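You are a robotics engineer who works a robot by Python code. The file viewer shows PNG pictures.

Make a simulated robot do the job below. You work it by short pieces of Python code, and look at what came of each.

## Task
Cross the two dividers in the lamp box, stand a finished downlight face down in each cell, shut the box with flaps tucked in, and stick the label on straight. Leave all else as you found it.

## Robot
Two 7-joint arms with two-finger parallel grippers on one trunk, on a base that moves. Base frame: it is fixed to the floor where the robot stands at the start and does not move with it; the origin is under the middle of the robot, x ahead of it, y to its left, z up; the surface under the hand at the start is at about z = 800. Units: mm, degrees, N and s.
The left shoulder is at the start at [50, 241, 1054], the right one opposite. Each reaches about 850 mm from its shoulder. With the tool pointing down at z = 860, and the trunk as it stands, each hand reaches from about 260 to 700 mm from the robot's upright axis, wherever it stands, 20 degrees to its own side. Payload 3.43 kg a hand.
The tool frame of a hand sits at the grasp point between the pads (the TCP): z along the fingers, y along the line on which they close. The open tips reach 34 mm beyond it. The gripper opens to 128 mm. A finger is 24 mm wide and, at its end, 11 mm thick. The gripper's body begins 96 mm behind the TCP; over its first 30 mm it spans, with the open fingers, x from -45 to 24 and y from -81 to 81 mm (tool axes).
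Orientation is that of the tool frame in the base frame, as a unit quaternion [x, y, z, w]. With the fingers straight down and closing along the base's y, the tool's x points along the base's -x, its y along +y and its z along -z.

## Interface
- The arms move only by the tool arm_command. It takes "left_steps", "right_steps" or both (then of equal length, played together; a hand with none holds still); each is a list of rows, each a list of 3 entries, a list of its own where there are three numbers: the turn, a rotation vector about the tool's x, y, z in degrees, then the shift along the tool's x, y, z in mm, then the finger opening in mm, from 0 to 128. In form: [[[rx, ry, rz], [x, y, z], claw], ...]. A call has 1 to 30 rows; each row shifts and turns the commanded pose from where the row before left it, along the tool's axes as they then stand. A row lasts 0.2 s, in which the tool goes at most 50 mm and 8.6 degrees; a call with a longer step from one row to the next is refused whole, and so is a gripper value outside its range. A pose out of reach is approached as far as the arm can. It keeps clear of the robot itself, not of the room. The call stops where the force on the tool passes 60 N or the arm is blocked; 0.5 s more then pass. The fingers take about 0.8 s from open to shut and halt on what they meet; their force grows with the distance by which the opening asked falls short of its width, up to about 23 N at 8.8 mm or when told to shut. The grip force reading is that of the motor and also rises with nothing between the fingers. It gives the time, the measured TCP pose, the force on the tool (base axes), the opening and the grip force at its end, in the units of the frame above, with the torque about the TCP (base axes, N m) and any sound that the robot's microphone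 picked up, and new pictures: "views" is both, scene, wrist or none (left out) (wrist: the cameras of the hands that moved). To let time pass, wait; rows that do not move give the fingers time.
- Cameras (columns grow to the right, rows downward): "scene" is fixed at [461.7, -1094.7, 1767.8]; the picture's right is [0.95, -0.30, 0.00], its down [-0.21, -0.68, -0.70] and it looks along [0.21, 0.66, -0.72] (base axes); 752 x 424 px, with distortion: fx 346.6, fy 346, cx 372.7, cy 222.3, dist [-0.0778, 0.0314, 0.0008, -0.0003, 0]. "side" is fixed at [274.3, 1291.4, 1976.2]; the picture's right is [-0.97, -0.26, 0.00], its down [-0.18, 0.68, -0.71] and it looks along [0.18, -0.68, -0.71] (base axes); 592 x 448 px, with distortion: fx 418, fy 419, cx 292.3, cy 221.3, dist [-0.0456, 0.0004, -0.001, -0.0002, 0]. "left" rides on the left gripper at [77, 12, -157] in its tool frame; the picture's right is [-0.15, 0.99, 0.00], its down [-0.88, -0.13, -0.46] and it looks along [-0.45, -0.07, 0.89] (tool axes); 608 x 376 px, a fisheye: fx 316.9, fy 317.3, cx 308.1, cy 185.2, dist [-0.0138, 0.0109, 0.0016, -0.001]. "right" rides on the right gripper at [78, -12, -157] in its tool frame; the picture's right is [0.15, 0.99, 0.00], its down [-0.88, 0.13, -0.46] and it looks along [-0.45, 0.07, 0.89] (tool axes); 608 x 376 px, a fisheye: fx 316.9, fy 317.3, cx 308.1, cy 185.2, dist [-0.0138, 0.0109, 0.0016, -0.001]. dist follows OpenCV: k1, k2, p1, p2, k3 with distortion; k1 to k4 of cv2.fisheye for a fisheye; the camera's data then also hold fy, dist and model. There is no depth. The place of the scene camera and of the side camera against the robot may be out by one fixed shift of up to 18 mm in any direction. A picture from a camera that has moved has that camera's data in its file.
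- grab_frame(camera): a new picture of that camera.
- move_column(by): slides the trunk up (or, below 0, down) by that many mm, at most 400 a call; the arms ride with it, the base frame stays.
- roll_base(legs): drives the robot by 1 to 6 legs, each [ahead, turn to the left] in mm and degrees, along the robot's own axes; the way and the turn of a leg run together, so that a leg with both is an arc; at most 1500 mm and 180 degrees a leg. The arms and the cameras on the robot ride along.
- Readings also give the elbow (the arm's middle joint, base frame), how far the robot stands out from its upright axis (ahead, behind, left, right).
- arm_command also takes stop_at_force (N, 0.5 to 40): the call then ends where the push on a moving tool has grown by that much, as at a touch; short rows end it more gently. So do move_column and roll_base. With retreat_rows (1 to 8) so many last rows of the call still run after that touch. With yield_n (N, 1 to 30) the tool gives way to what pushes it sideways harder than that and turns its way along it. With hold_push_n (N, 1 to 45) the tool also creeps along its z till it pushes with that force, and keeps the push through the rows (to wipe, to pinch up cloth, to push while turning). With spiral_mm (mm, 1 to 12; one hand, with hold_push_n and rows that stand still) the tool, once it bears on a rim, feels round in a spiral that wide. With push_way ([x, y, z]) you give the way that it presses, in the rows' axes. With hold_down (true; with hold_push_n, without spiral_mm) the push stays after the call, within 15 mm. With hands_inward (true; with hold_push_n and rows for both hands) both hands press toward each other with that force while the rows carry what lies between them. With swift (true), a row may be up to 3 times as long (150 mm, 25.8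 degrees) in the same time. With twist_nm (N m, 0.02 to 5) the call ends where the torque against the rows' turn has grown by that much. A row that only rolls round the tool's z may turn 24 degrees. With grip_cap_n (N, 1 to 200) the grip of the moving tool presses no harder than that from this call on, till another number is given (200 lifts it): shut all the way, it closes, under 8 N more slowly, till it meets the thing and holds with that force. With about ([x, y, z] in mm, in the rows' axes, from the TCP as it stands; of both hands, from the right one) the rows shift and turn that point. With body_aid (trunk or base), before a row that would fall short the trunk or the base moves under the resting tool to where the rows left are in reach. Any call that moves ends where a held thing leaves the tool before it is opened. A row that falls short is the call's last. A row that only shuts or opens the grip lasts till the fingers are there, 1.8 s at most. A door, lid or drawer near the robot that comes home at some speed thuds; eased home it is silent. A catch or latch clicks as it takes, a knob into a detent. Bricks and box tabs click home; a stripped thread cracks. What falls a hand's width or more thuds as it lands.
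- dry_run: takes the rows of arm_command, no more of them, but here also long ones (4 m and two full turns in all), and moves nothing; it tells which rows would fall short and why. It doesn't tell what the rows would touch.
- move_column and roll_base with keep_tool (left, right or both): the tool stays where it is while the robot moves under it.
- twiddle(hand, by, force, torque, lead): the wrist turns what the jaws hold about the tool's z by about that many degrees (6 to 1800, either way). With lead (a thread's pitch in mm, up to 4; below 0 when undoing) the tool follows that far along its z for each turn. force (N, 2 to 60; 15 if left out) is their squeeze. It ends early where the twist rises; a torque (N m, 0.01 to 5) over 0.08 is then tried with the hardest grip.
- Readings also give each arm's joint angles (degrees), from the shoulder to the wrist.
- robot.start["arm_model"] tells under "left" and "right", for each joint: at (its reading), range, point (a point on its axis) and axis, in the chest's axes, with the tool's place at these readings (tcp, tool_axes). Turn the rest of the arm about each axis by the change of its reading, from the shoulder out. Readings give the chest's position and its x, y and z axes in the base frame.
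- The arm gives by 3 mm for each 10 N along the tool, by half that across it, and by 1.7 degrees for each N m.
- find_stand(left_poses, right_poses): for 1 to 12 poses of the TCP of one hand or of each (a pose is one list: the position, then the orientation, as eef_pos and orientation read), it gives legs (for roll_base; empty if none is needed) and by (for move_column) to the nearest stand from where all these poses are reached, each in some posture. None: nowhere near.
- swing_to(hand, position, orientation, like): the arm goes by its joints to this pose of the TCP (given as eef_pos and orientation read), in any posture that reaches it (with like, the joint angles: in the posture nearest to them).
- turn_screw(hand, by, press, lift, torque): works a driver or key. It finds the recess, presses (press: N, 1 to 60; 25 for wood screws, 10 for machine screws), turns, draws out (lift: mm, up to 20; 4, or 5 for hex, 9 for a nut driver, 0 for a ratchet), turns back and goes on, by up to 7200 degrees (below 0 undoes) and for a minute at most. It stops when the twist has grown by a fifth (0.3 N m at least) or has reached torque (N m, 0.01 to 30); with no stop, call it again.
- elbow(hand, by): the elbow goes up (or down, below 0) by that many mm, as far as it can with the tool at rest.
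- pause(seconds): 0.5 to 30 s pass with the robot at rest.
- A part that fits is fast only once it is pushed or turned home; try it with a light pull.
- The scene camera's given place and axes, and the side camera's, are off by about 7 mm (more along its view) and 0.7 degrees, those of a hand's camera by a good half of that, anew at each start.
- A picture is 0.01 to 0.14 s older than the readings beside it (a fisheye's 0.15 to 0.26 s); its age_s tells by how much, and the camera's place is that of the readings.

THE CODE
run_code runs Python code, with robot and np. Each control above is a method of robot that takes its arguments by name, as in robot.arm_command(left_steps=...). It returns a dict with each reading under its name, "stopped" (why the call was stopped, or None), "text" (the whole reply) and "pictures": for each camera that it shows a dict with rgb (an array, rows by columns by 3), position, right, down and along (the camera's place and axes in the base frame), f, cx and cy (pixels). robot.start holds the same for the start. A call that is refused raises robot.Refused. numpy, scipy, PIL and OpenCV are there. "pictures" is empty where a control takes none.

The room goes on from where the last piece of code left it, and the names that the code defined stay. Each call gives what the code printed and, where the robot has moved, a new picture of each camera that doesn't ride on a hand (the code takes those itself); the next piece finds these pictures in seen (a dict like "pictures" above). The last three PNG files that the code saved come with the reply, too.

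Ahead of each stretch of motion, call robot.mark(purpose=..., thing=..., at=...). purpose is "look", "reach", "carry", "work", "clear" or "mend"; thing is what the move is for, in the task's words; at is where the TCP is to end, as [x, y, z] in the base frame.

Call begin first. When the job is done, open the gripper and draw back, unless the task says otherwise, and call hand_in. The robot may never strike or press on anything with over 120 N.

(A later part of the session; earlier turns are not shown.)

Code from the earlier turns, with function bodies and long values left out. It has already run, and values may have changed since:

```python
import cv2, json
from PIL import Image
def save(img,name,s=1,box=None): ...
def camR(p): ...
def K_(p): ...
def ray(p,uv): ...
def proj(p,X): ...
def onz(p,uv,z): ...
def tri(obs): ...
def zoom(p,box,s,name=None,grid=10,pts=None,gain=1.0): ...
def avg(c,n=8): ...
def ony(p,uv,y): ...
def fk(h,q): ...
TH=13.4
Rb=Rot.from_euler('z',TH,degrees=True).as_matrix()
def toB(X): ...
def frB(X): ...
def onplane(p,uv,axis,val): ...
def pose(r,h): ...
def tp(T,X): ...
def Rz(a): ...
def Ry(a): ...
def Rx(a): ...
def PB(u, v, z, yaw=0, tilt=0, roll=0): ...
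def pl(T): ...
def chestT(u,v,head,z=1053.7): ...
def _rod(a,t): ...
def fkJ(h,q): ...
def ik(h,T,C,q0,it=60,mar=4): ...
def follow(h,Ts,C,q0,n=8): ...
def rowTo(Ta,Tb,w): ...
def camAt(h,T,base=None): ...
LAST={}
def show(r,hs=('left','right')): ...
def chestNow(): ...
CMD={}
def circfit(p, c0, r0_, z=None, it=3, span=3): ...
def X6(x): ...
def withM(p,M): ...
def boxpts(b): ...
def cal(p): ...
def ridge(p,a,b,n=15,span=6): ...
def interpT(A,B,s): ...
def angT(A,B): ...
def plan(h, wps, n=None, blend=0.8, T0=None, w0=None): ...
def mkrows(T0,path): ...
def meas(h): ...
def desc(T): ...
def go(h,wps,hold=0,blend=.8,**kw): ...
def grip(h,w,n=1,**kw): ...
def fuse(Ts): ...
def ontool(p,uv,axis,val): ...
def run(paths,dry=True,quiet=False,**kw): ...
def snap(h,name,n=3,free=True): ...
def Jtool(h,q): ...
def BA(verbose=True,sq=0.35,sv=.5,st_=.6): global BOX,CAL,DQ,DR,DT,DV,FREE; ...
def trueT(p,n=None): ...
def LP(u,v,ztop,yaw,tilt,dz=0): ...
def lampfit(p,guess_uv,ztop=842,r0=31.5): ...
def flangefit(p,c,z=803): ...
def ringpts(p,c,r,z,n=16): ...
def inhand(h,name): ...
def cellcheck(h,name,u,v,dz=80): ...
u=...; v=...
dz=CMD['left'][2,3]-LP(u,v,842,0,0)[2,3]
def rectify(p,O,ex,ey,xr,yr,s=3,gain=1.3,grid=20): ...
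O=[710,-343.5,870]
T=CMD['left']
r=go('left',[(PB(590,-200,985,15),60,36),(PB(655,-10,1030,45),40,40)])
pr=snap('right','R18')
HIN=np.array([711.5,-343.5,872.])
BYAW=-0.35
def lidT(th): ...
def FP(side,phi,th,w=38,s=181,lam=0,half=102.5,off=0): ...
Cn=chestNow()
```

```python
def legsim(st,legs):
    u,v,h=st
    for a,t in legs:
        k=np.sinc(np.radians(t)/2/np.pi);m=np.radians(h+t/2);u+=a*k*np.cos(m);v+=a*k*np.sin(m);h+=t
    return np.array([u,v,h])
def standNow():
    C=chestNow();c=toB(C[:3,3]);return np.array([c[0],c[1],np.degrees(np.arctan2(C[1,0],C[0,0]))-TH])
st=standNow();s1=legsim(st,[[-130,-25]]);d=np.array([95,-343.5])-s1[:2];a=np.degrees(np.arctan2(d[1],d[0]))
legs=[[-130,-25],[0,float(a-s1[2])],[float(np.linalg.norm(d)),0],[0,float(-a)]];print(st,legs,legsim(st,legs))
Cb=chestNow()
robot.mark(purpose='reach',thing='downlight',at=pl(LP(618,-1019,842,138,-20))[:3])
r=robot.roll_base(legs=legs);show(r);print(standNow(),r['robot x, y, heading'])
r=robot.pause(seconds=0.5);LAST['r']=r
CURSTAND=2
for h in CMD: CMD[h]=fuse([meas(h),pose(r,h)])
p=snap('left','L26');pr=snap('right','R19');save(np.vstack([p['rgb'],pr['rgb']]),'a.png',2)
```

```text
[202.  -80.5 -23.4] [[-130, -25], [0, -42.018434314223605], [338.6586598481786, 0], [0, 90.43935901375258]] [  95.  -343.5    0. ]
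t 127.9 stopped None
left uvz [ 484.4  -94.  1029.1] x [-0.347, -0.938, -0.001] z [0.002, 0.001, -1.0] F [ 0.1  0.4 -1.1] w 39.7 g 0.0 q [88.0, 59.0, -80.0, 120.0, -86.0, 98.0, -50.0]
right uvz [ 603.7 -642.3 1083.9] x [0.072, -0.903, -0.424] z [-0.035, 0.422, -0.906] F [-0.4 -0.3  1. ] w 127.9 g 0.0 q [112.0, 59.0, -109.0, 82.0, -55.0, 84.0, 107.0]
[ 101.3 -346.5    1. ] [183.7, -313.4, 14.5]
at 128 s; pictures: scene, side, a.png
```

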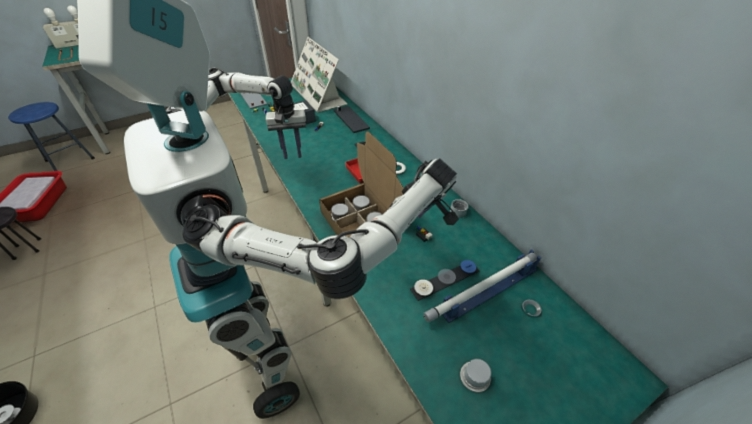

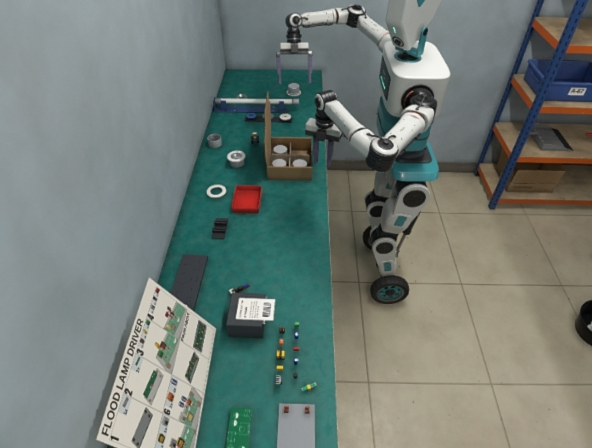

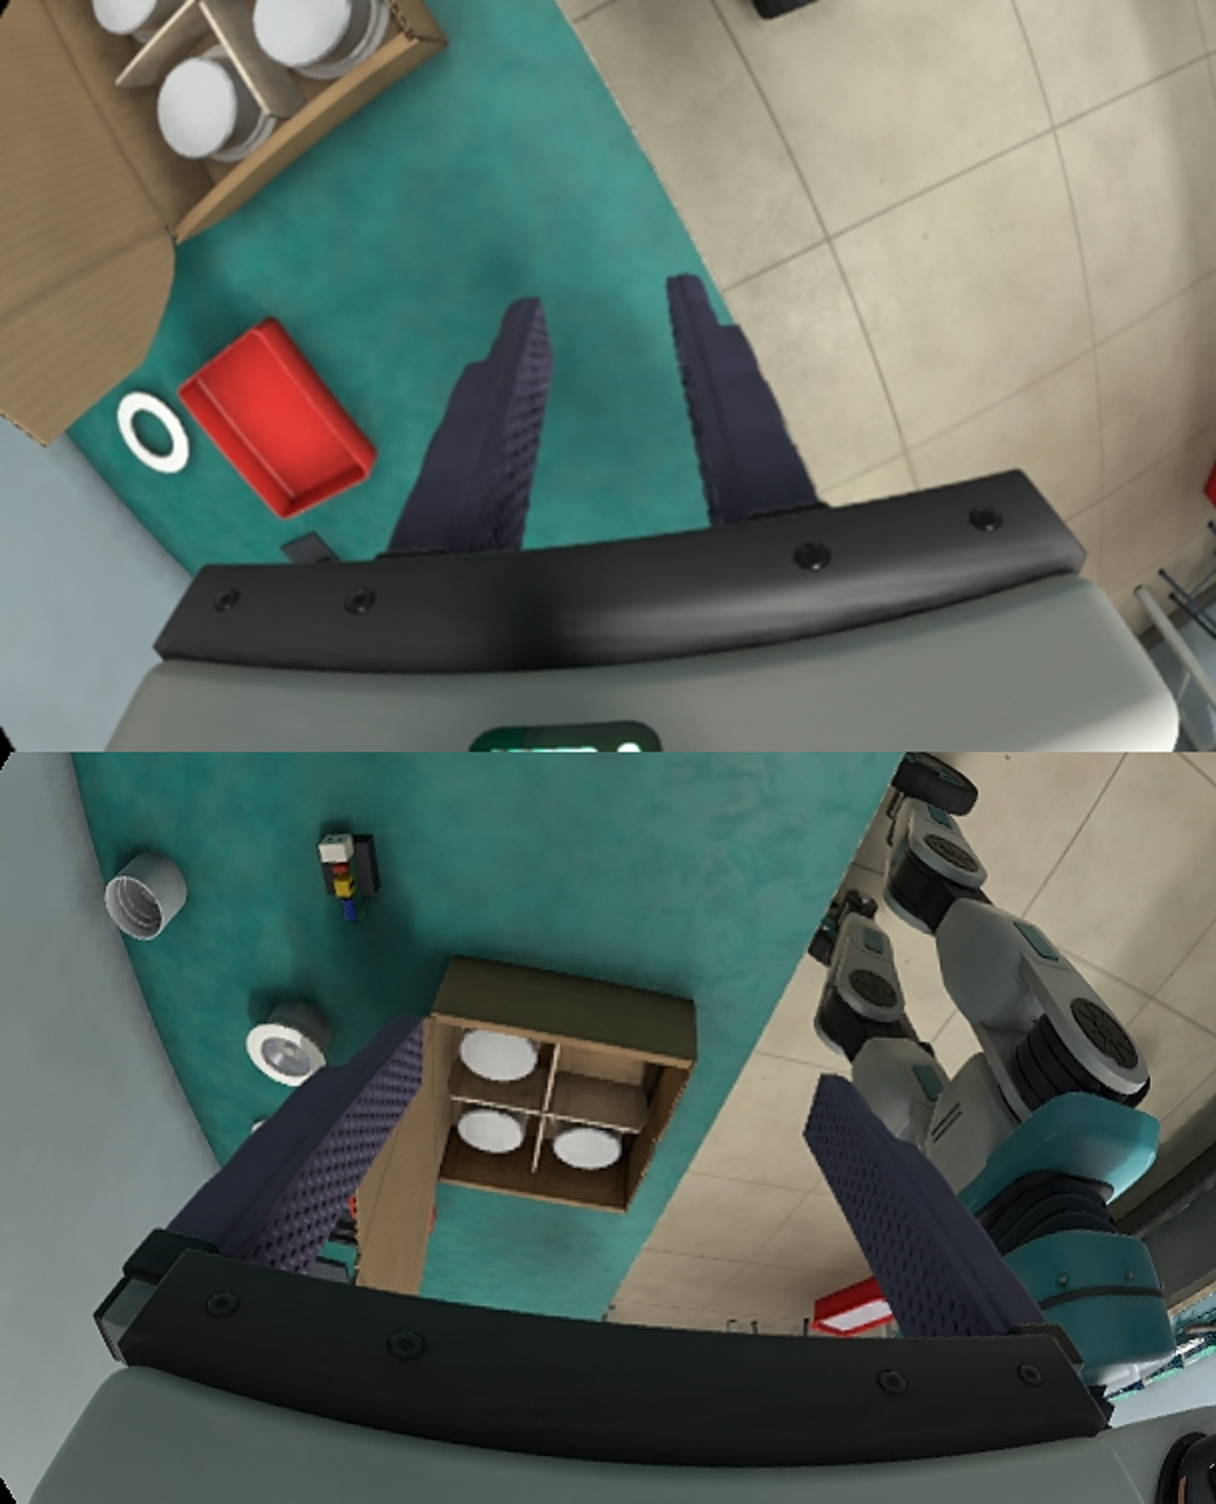

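```python
def lidpts(th=0,phi=0,psi=0):
    P_=[]
    for sd in(1,-1):
        f=np.radians(phi);d=np.array([-np.sin(f),sd*np.cos(f),0])
        for w,s in((0,0),(20,11),(38,36),(59,83),(59,160),(0,181)):P_.append(np.array([0,sd*102.5,s])+w*d)
        g=np.radians(psi)
        for y,l in((97,0),(97,45),(80,63)):P_.append(np.array([-l*np.sin(g),sd*y,187+l*np.cos(g)]))
    return tp(lidT(th),P_)
allp=np.vstack([list(boxpts(BOX).values()),lidpts()])
zoom(cal('L26'),(0,0,240,240),5,'a.png',pts=proj(cal('L26'),allp),gain=1.2)
zoom(cal('R19'),(165,90,365,280),6,'b.png',pts=proj(cal('R19'),allp),gain=1.3)
s2=cal(snap('scene','S2')|{'hand':'scene'});d2=cal(snap('side','D3')|{'hand':'side'})
print(lampfit(s2,(477.5,371)),toB(onz(d2,[(293.3,85.4)],842)),toB(tri([(s2,(477.5,370.5)),(d2,(293.3,85.4))])[0]))
```

```text
(array([  611.4, -1021. ,   842. ]), np.float64(31.99469348773304), np.float64(0.5587904256266949)) [[  615.5 -1008.5   842. ]] [  614.  -1019.8   835.3]
at 128 s; pictures: a.png, b.png
```

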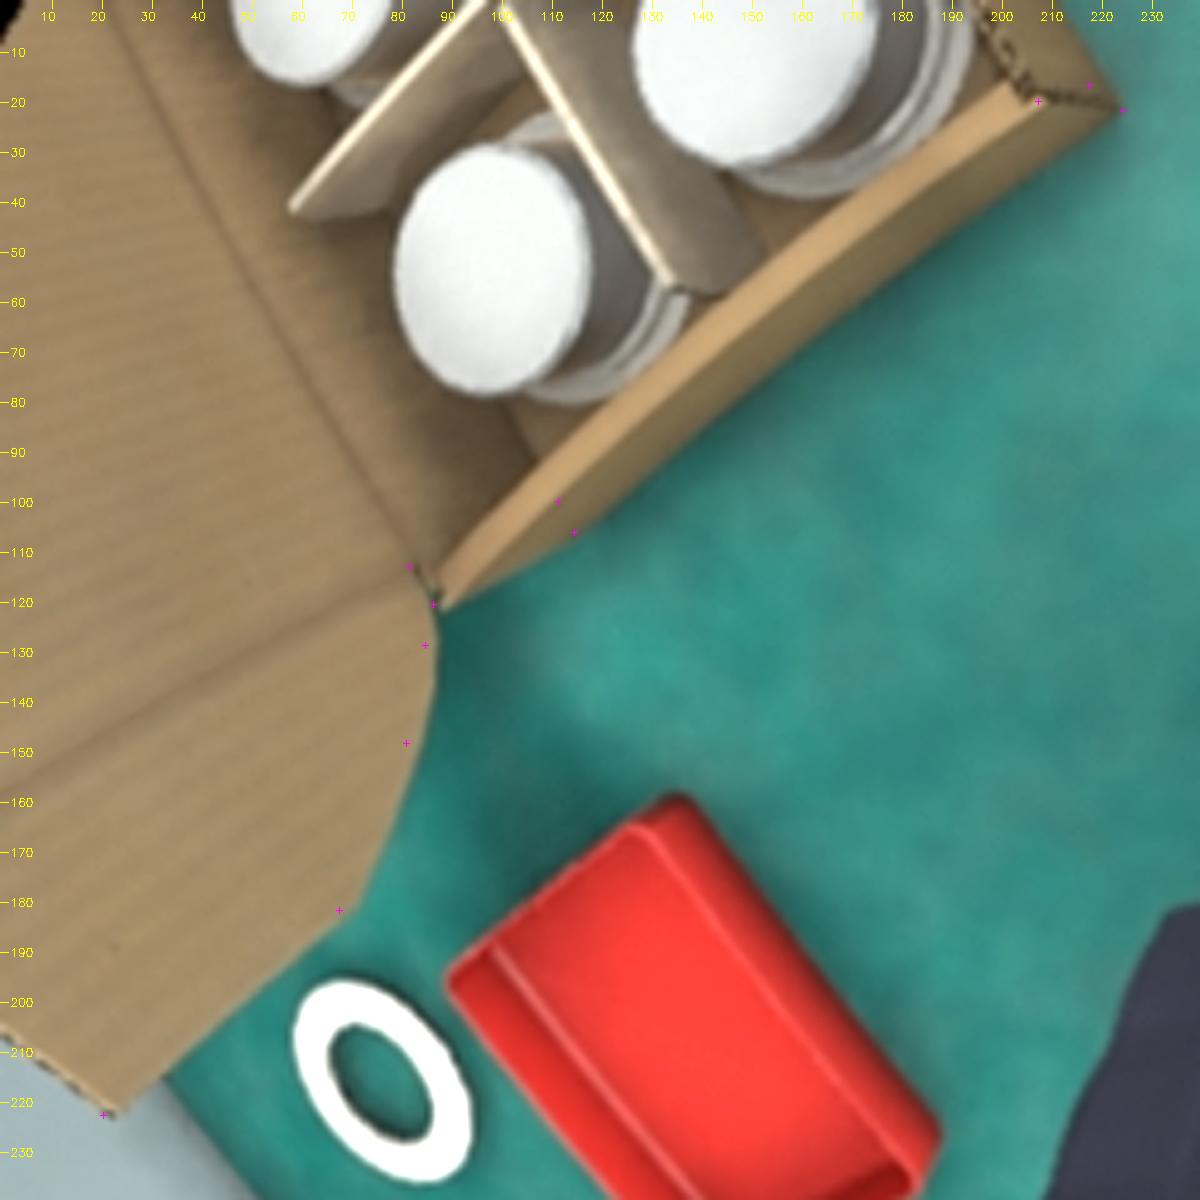

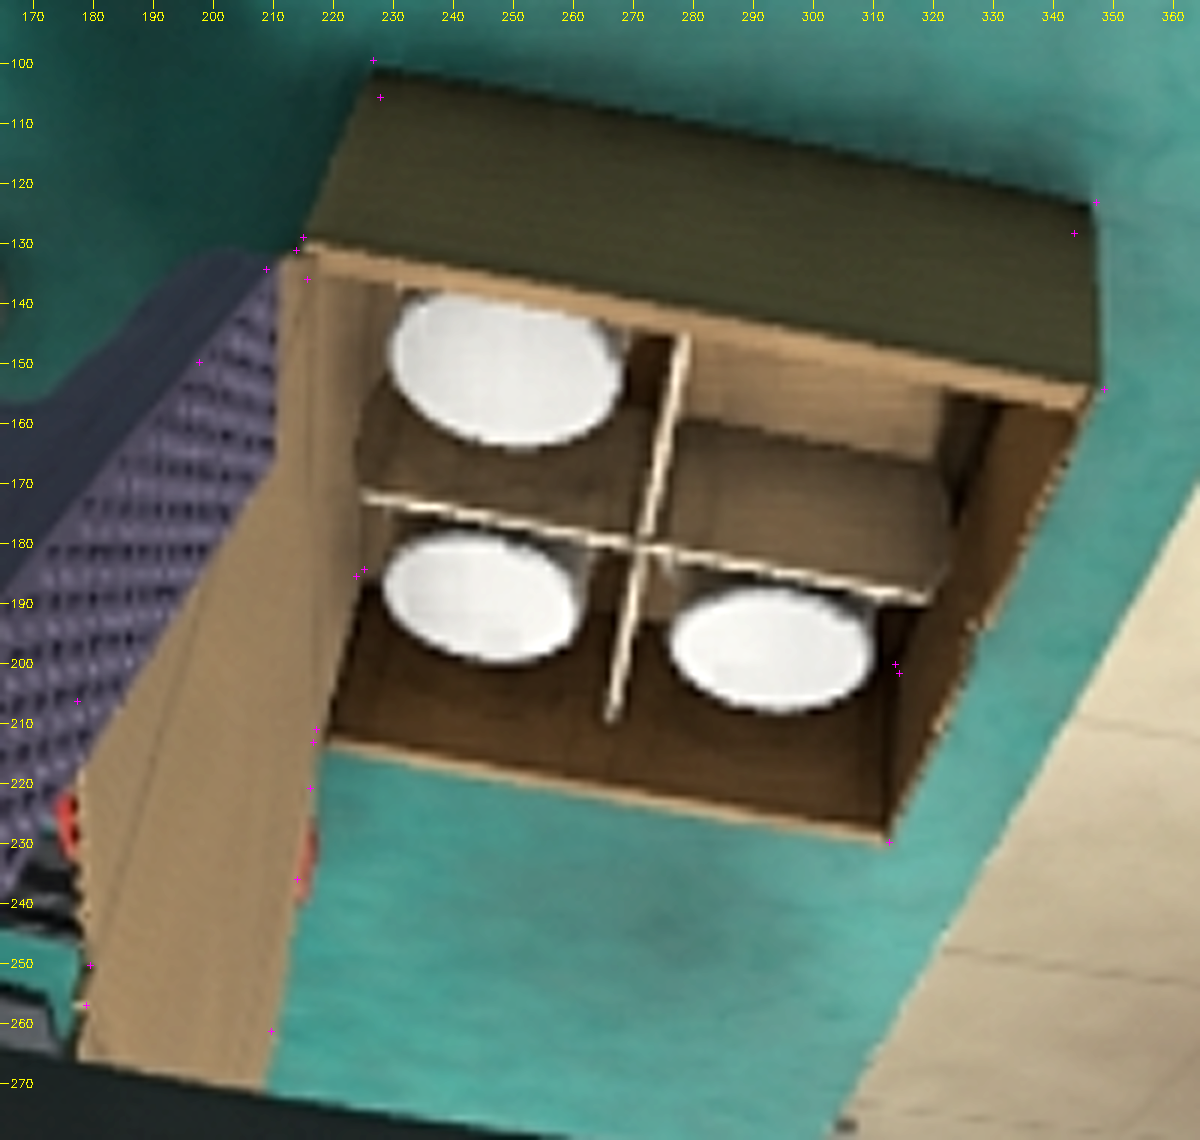

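```python
Du,Dv=612.,-1020.
wps=[(LP(600,-900,842,125,-10,130),95,40),(LP(Du,Dv,842,138,-20,48),90,30)]
follow('right',[w[0] for w in wps]+[LP(Du,Dv,842,138,-20)],chestNow(),LAST['r']['right_joint angles'])
r=go('right',wps,blend=.8,hold=2)
p=snap('right','R20');p20=cal(p)
c,r_,e=lampfit(p20,proj(p20,frB([Du,Dv,842]))[0]);print(c,r_,e,flangefit(p20,c))
zoom(p,(0,0,608,376),2,'a.png',grid=0,pts=ringpts(p20,c,r_,842))
```

```text
[ 597.6 -896.6  985.6] q [ 110.   70. -119.   77.  -90.   77.   62.] err 0.0 elb [ 276. -871. 1257.] wr [ 574. -863. 1218.]
[  605.9 -1014.5   902.6] q [  96.   71. -121.   59.  -86.   52.   34.] err 0.0 elb [ 277. -872. 1226.] wr [ 546. -960. 1124.]
[  605.9 -1014.5   854.6] q [  87.   68. -121.   54.  -82.   45.   32.] err 0.1 elb [ 294. -864. 1209.] wr [ 546. -960. 1076.]
t 131.7 stopped None
right uvz [  606.8 -1015.8   903.2] x [0.696, -0.629, 0.346] z [0.256, -0.232, -0.938] F [ 0.6 -0.2 -0.2] w 90.5 g 0.1 q [92.0, 71.0, -117.0, 58.0, -88.0, 52.0, 34.0]
  cmd uvz [  605.9 -1014.5   902.6] x [0.698, -0.629, 0.342] z [0.254, -0.229, -0.94] 
  cam uvz [  605.  -1014.8   903.9] x [0.696, -0.63, 0.344] z [0.255, -0.231, -0.939] M [0.03, -0.02, -0.02]
[  615.6 -1016.    842. ] 31.245921247572394 0.47578393448224787 (array([  617.5, -1016.6,   803. ]), np.float64(40.71190031498336), np.float64(0.15875185281397108))
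at 132 s; pictures: scene, side, a.png
```

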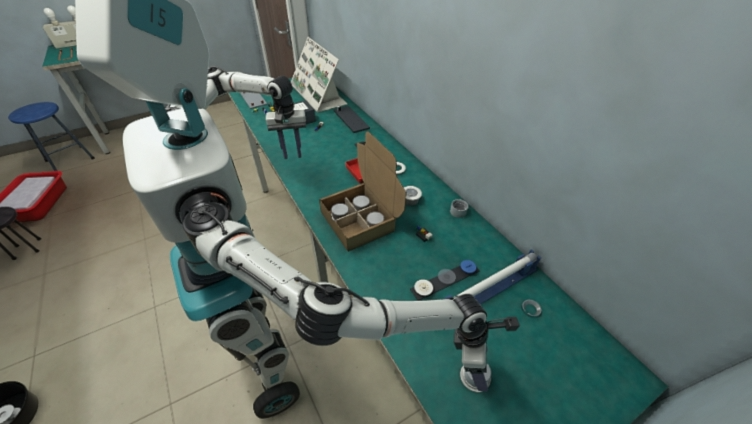

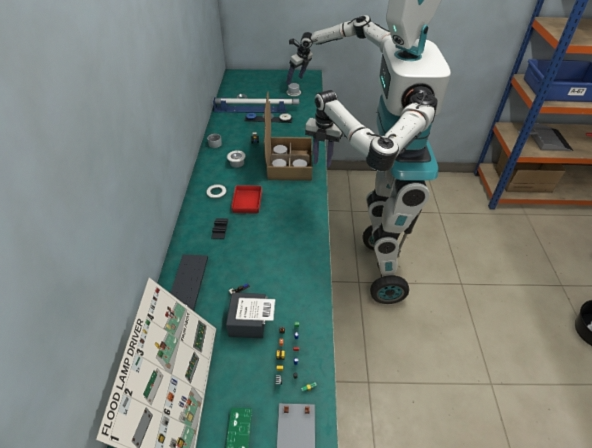

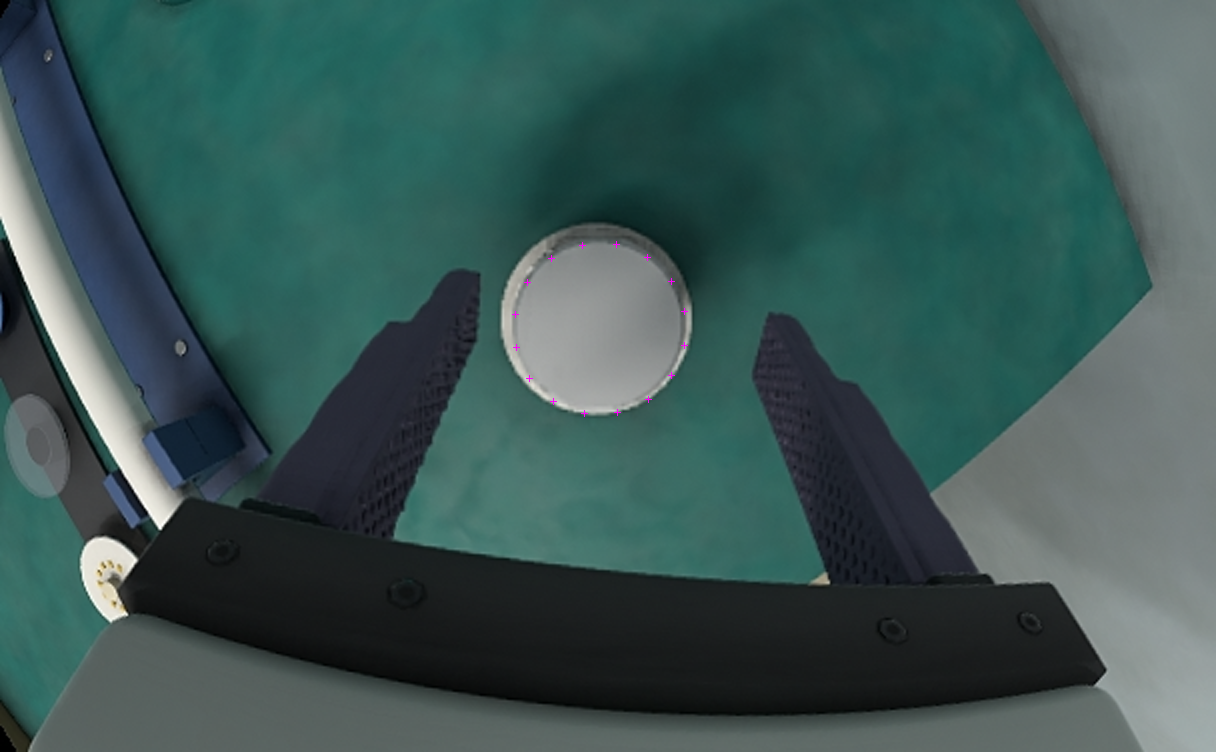

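```python
Du,Dv=617.0,-1016.4
T=LP(Du,Dv,842,138,-20)
r=go('right',[(LP(Du,Dv,842,138,-20,25),88,13),(T,86,14)],quiet=True)
r=run({'right':[(T,50),(T,50),(T,50)]},dry=False)
p=snap('right','R21');p21=cal(p);c,r_,e=flangefit(p21,(Du,Dv));g=toB(p['Tc'][:3,3]+24*p['Tc'][:3,2]);print(c,r_,e,c-g)
if 60<r['right_width']<66 and np.hypot(*(c-g)[:2])<3:
    u,v=570.5,-394.8
    robot.mark(purpose='carry',thing='downlight',at=pl(LP(u,v,844,180,-20))[:3])
    wps=[(LP(Du,Dv,842,138,-20,45),50,18),(LP(605,-975,842,142,-20,120),50,32),(LP(580,-700,842,165,-20,120),50,42),(LP(572,-450,842,180,-20,95),50,38),(LP(u,v,842,180,-20,80),50,22)]
    r=go('right',wps,blend=.7,hold=3);print(r.get('right_mean force'))
    p22=cellcheck('right','R22',u,v)
    print(circfit(p22,frB([u,v,883]),41,span=4))
```

```text
t 135.0 stopped None
right uvz [  612.5 -1011.4   856.3] x [0.695, -0.63, 0.346] z [0.256, -0.233, -0.938] F [-0.  -0.1 -0.5] w 62.7 g 23.2 q [83.0, 67.0, -116.0, 53.0, -84.0, 45.0, 33.0]
  cmd uvz [  610.9 -1010.9   854.6] x [0.698, -0.629, 0.342] z [0.254, -0.229, -0.94] 
  cam uvz [  609.6 -1010.9   853.5] x [0.697, -0.629, 0.344] z [0.254, -0.232, -0.939] M [0.02, 0.0, -0.01]
[  617.4 -1016.    803. ] 40.55856200744695 0.21692619894493959 [  0.3   0.6 -29.2]
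t 141.1 stopped None
right uvz [ 563.8 -396.4  935.5] x [0.939, 0.002, 0.343] z [0.343, 0.002, -0.939] F [-0.8 -0.  -1.1] w 62.7 g 23.2 q [95.0, 23.0, -108.0, 110.0, -112.0, 74.0, 94.0]
  cmd uvz [ 562.3 -394.8  934.6] x [0.94, -0.0, 0.342] z [0.342, -0.0, -0.94] 
  cam uvz [ 562.1 -396.1  933.6] x [0.939, 0.0, 0.343] z [0.343, 0.0, -0.939] M [0.02, 0.03, 0.0]
[-0.03, 0.09, -1.59]
lamp [ 570.7 -394.6  922. ] 31.845357369904956 0.4842950006836233
(array([ 646.7, -251.9,  883. ]), np.float64(40.42750214402211), np.float64(0.21399990980555117))
at 141 s; pictures: scene, side, a.png
```

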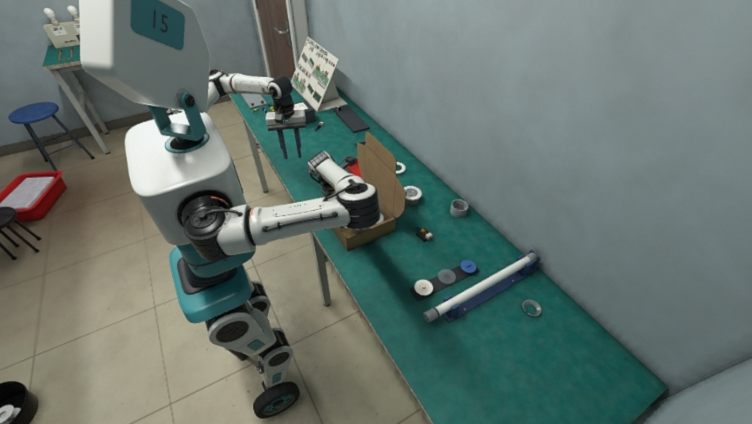

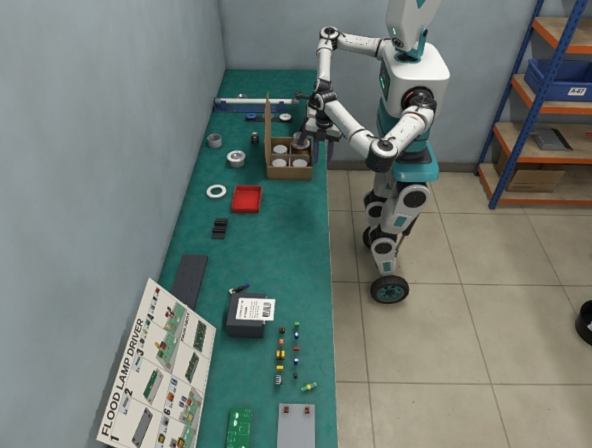

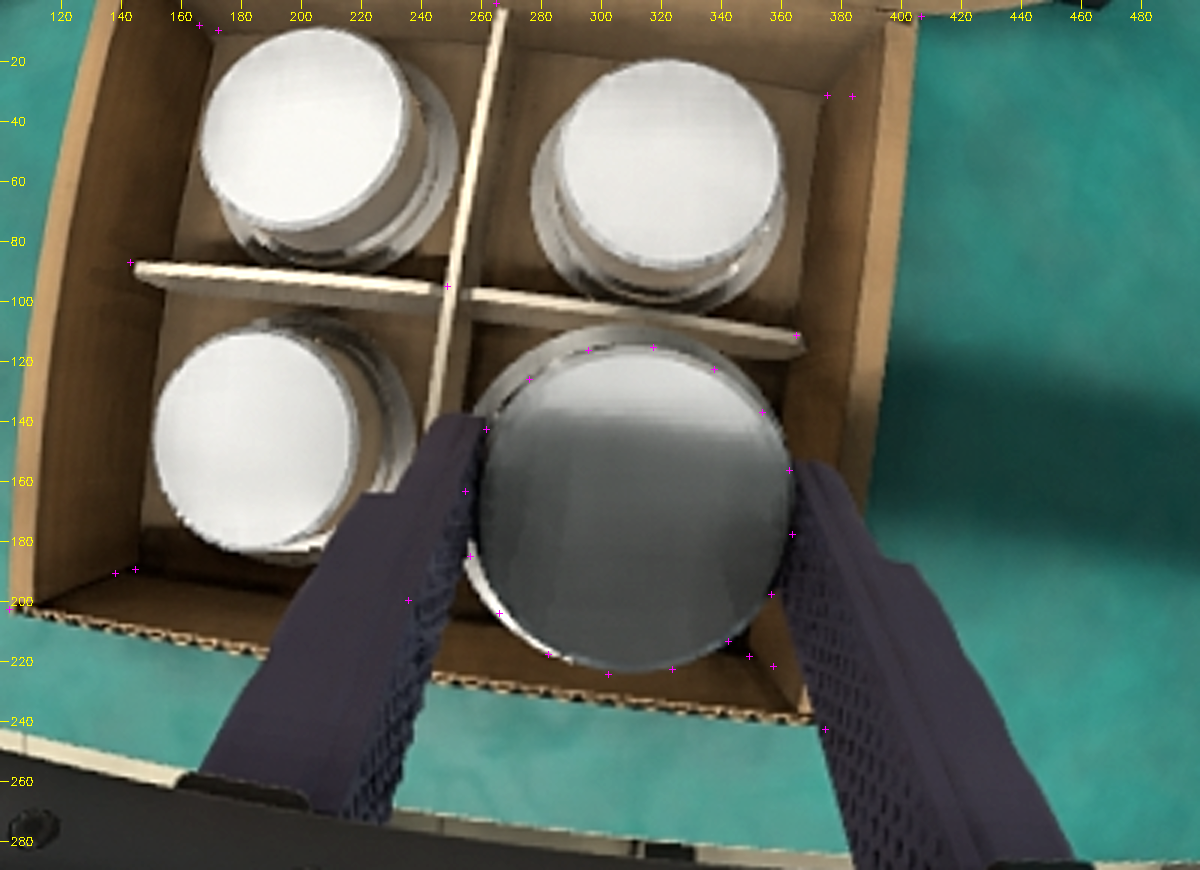

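```python
u=570.0
r=go('right',[(LP(u,v,842,180,-20,10),50,5),(LP(u,v,842,180,-20,-3),50,2)],stop_at_force=4,blend=.5)
dz=CMD['right'][2,3]-LP(u,v,842,180,-20)[2,3];print('dz',dz)
p=snap('right','R23');save(p['rgb'],'a.png',2)
wpsR=[(LP(u-3,v,842,180,-20,58),71,20),(PB(590,-460,1000,205,-10),50,40),(PB(640,-488,1095,255,0),30,40),(FP(-1,0,0,s=228),26,24)]
wpsL=[(PB(600,-170,1095,85,0),30,30),(PB(650,-198,1102,90,0),26,24),(FP(1,0,0,s=228),26,20)]
pR=plan('right',wpsR,w0=71);pL=plan('left',wpsL,n=len(pR));print(len(pR))
follow('right',[w[0] for w in wpsR],chestNow(),LAST['r']['right_joint angles'])
print(robot.dry_run(left_steps=mkrows(CMD['left'],pL),right_steps=mkrows(CMD['right'],pR))['text'])
```

```text
t 145.7 stopped stopped in row 20 (right hand): the force on the tool changed by as much as was asked; the commanded pose now lies on the row's line, as far along as the tool got
right uvz [ 563.4 -396.9  857.5] x [0.939, 0.0, 0.345] z [0.345, 0.001, -0.939] F [0.2 0.1 1.4] w 62.7 g 23.3 q [86.0, 20.0, -113.0, 105.0, -122.0, 68.0, 96.0]
  cmd uvz [ 561.8 -394.8  857.8] x [0.94, -0.0, 0.342] z [0.342, -0.0, -0.94] 
  cam uvz [ 562.3 -396.3  858.1] x [0.939, -0.0, 0.343] z [0.343, -0.003, -0.939] M [-0.01, -0.07, -0.03]
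dz 3.2319383101561243
19
[ 558.8 -394.8  912.6] q [  92.   22. -109.  110. -115.   73.   95.] err 0.1 elb [ 453. -679. 1229.] wr [ 478. -395. 1134.]
[ 590. -460. 1000.] q [ 102.   35. -103.  103.  -89.   74.   44.] err 0.0 elb [ 419. -744. 1273.] wr [ 553. -477. 1232.]
[ 640. -488. 1095.] q [107.  27. -97.  76. -76.  94. -25.] err 0.0 elb [ 432. -704. 1304.] wr [ 640. -488. 1331.]
[ 710.6 -484.  1100. ] q [104.  14. -97.  48. -78.  97. -55.] err 0.0 elb [ 454. -636. 1297.] wr [ 711. -484. 1336.]
every row is in reach
at 146 s; pictures: scene, side, a.png
```

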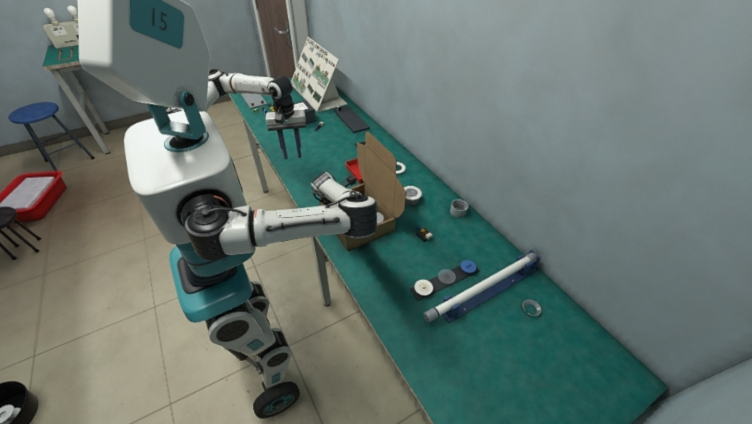

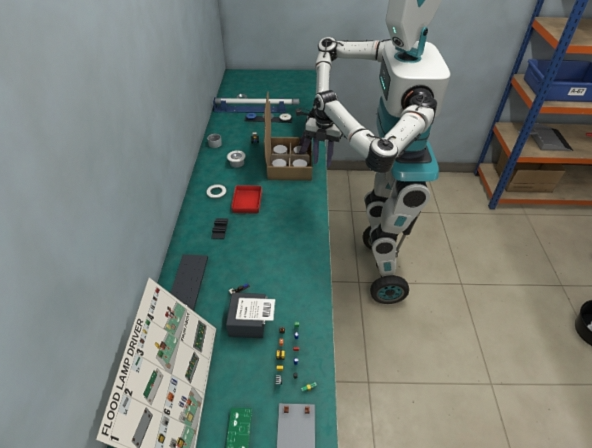

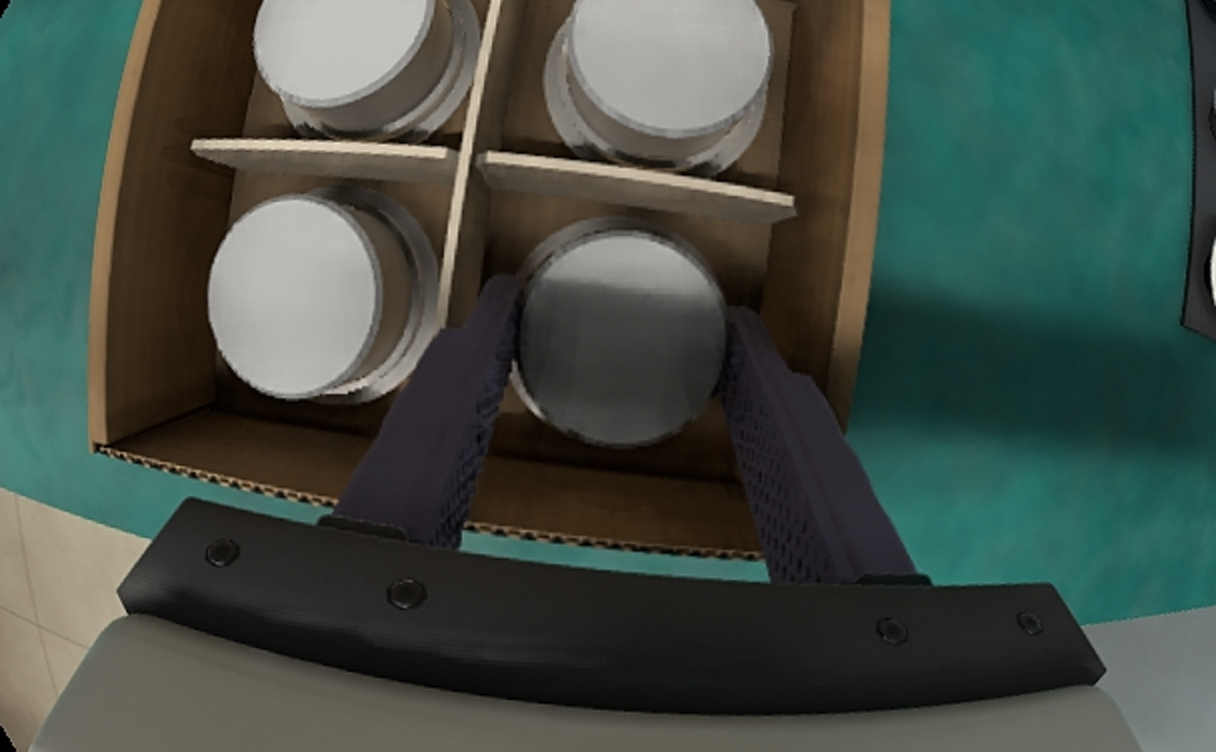

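```python
robot.mark(purpose='clear',thing='downlight',at=pl(wpsR[0][0])[:3])
T=CMD['right'];run({'right':[(T,71),(T,71)]},dry=False,quiet=True)
robot.mark(purpose='reach',thing='side flaps of the lamp box',at=pl(FP(-1,0,0))[:3])
r=run({'left':pL+[pL[-1]]*2,'right':pR+[pR[-1]]*2})
def both(nl,nr,pts=None,box=(100,0,520,300),s=3,gain=1.3):
    a=cal(snap('left',nl));b=cal(snap('right',nr))
    zoom(a,box,s,'a.png',grid=20,gain=gain,pts=None if pts is None else proj(a,pts));zoom(b,box,s,'b.png',grid=20,gain=gain,pts=None if pts is None else proj(b,pts));return a,b
a,b=both('L27','R24',lidpts())
```

```text
t 151.2 stopped None
left uvz [ 711.6 -203.  1101.9] x [-0.008, -1.0, 0.0] z [0.0, 0.0, -1.0] F [ 0.1 -0.2 -0.2] w 25.9 g 0.1 q [99.0, 10.0, -84.0, 42.0, -90.0, 102.0, -58.0]
right uvz [ 709.8 -485.  1100.3] x [0.008, 1.0, 0.002] z [-0.001, 0.002, -1.0] F [0.1 0.8 0. ] w 26.6 g 0.0 q [104.0, 14.0, -96.0, 47.0, -79.0, 97.0, -55.0]
  cmd uvz [ 712.4 -203.  1100. ] x [-0.006, -1.0, 0.0] z [0.0, 0.0, -1.0] 
  cam uvz [ 711.5 -204.2 1099.7] x [-0.008, -1.0, -0.002] z [-0.0, 0.002, -1.0] M [0.0, 0.0, 0.03]
  cmd uvz [ 710.6 -484.  1100. ] x [0.006, 1.0, 0.0] z [0.0, 0.0, -1.0] 
  cam uvz [ 711.7 -483.9 1099.5] x [0.009, 1.0, 0.0] z [0.003, 0.0, -1.0] M [-0.01, -0.02, 0.01]
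at 151 s; pictures: scene, side, a.png, b.png
```

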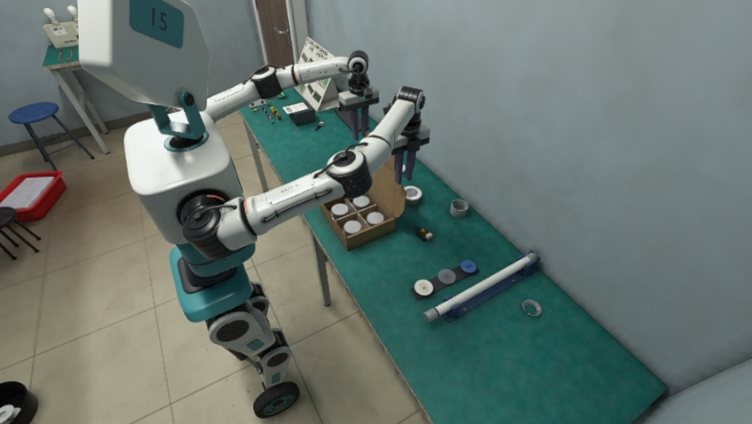

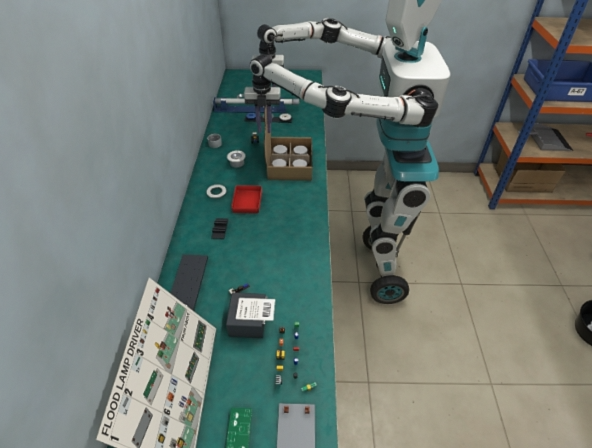

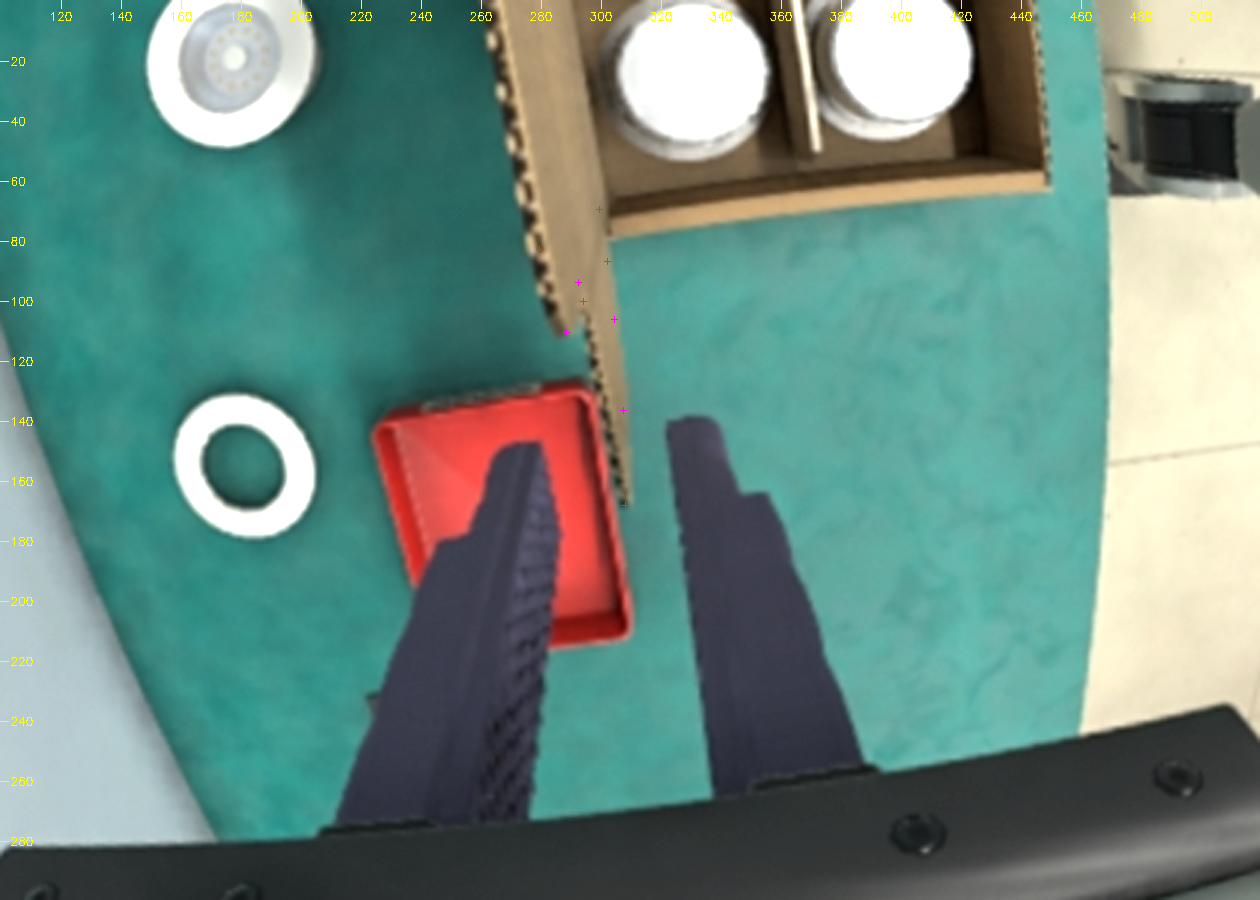

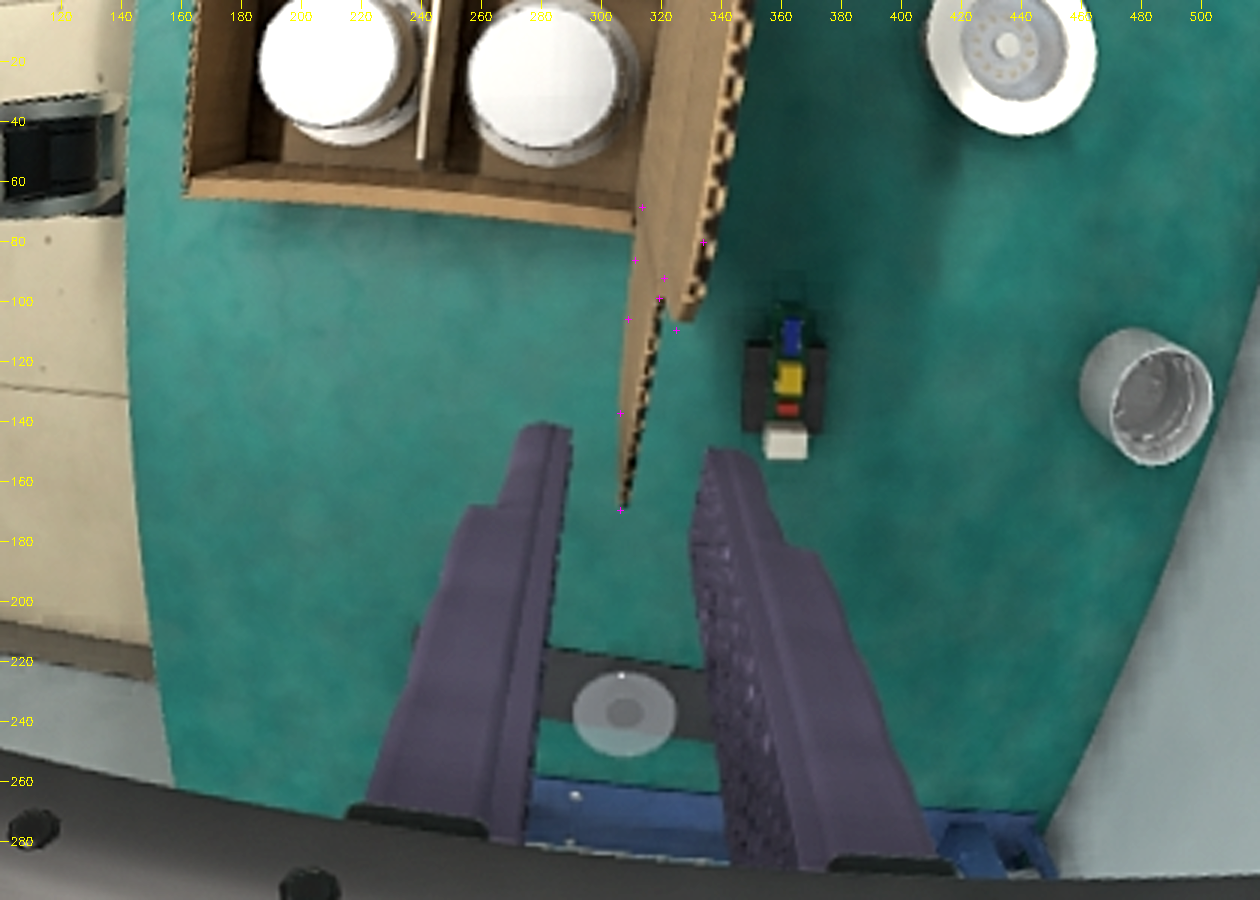

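```python
def go2(wl,wr,hold=0,blend=.8,**kw):
    n=max(len(plan('left',wl,blend=blend)),len(plan('right',wr,blend=blend)))
    a=plan('left',wl,n=n,blend=blend);b=plan('right',wr,n=n,blend=blend)
    return run({'left':a+[a[-1]]*hold,'right':b+[b[-1]]*hold},**kw)
r=go2([(FP(1,0,0),14,14)],[(FP(-1,0,0),14,14)],quiet=True)
TL,TR=CMD['left'],CMD['right']
r=run({'left':[(TL,0)]*4,'right':[(TR,0)]*4},dry=False,grip_cap_n=7)
print(r.get('left_mean force'),r.get('right_mean force'))
a,b=both('L28','R25',lidpts())
```

```text
t 154.7 stopped None
left uvz [ 711.7 -202.4 1053.2] x [-0.008, -1.0, -0.002] z [-0.001, 0.002, -1.0] F [ 0.2 -0.4  0.3] w 2.3 g 10.6 q [94.0, 12.0, -85.0, 46.0, -91.0, 97.0, -57.0]
right uvz [ 711.2 -486.  1054. ] x [0.008, 1.0, -0.001] z [-0.002, -0.001, -1.0] F [-0.8  0.2 -0.6] w 2.5 g 7.6 q [99.0, 15.0, -97.0, 50.0, -80.0, 93.0, -54.0]
  cmd uvz [ 712.4 -203.  1053. ] x [-0.006, -1.0, 0.0] z [0.0, 0.0, -1.0] 
  cam uvz [ 711.9 -202.6 1052.7] x [-0.006, -1.0, -0.001] z [-0.002, 0.001, -1.0] M [-0.01, -0.03, 0.02]
  cmd uvz [ 710.6 -484.  1053. ] x [0.006, 1.0, 0.0] z [0.0, 0.0, -1.0] 
  cam uvz [ 713.  -484.8 1053.9] x [0.007, 1.0, -0.0] z [0.002, -0.0, -1.0] M [0.02, -0.01, 0.03]
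[0.54, 0.05, 0.12] [-0.21, -0.13, 0.22]
at 155 s; pictures: scene, side, a.png, b.png
```

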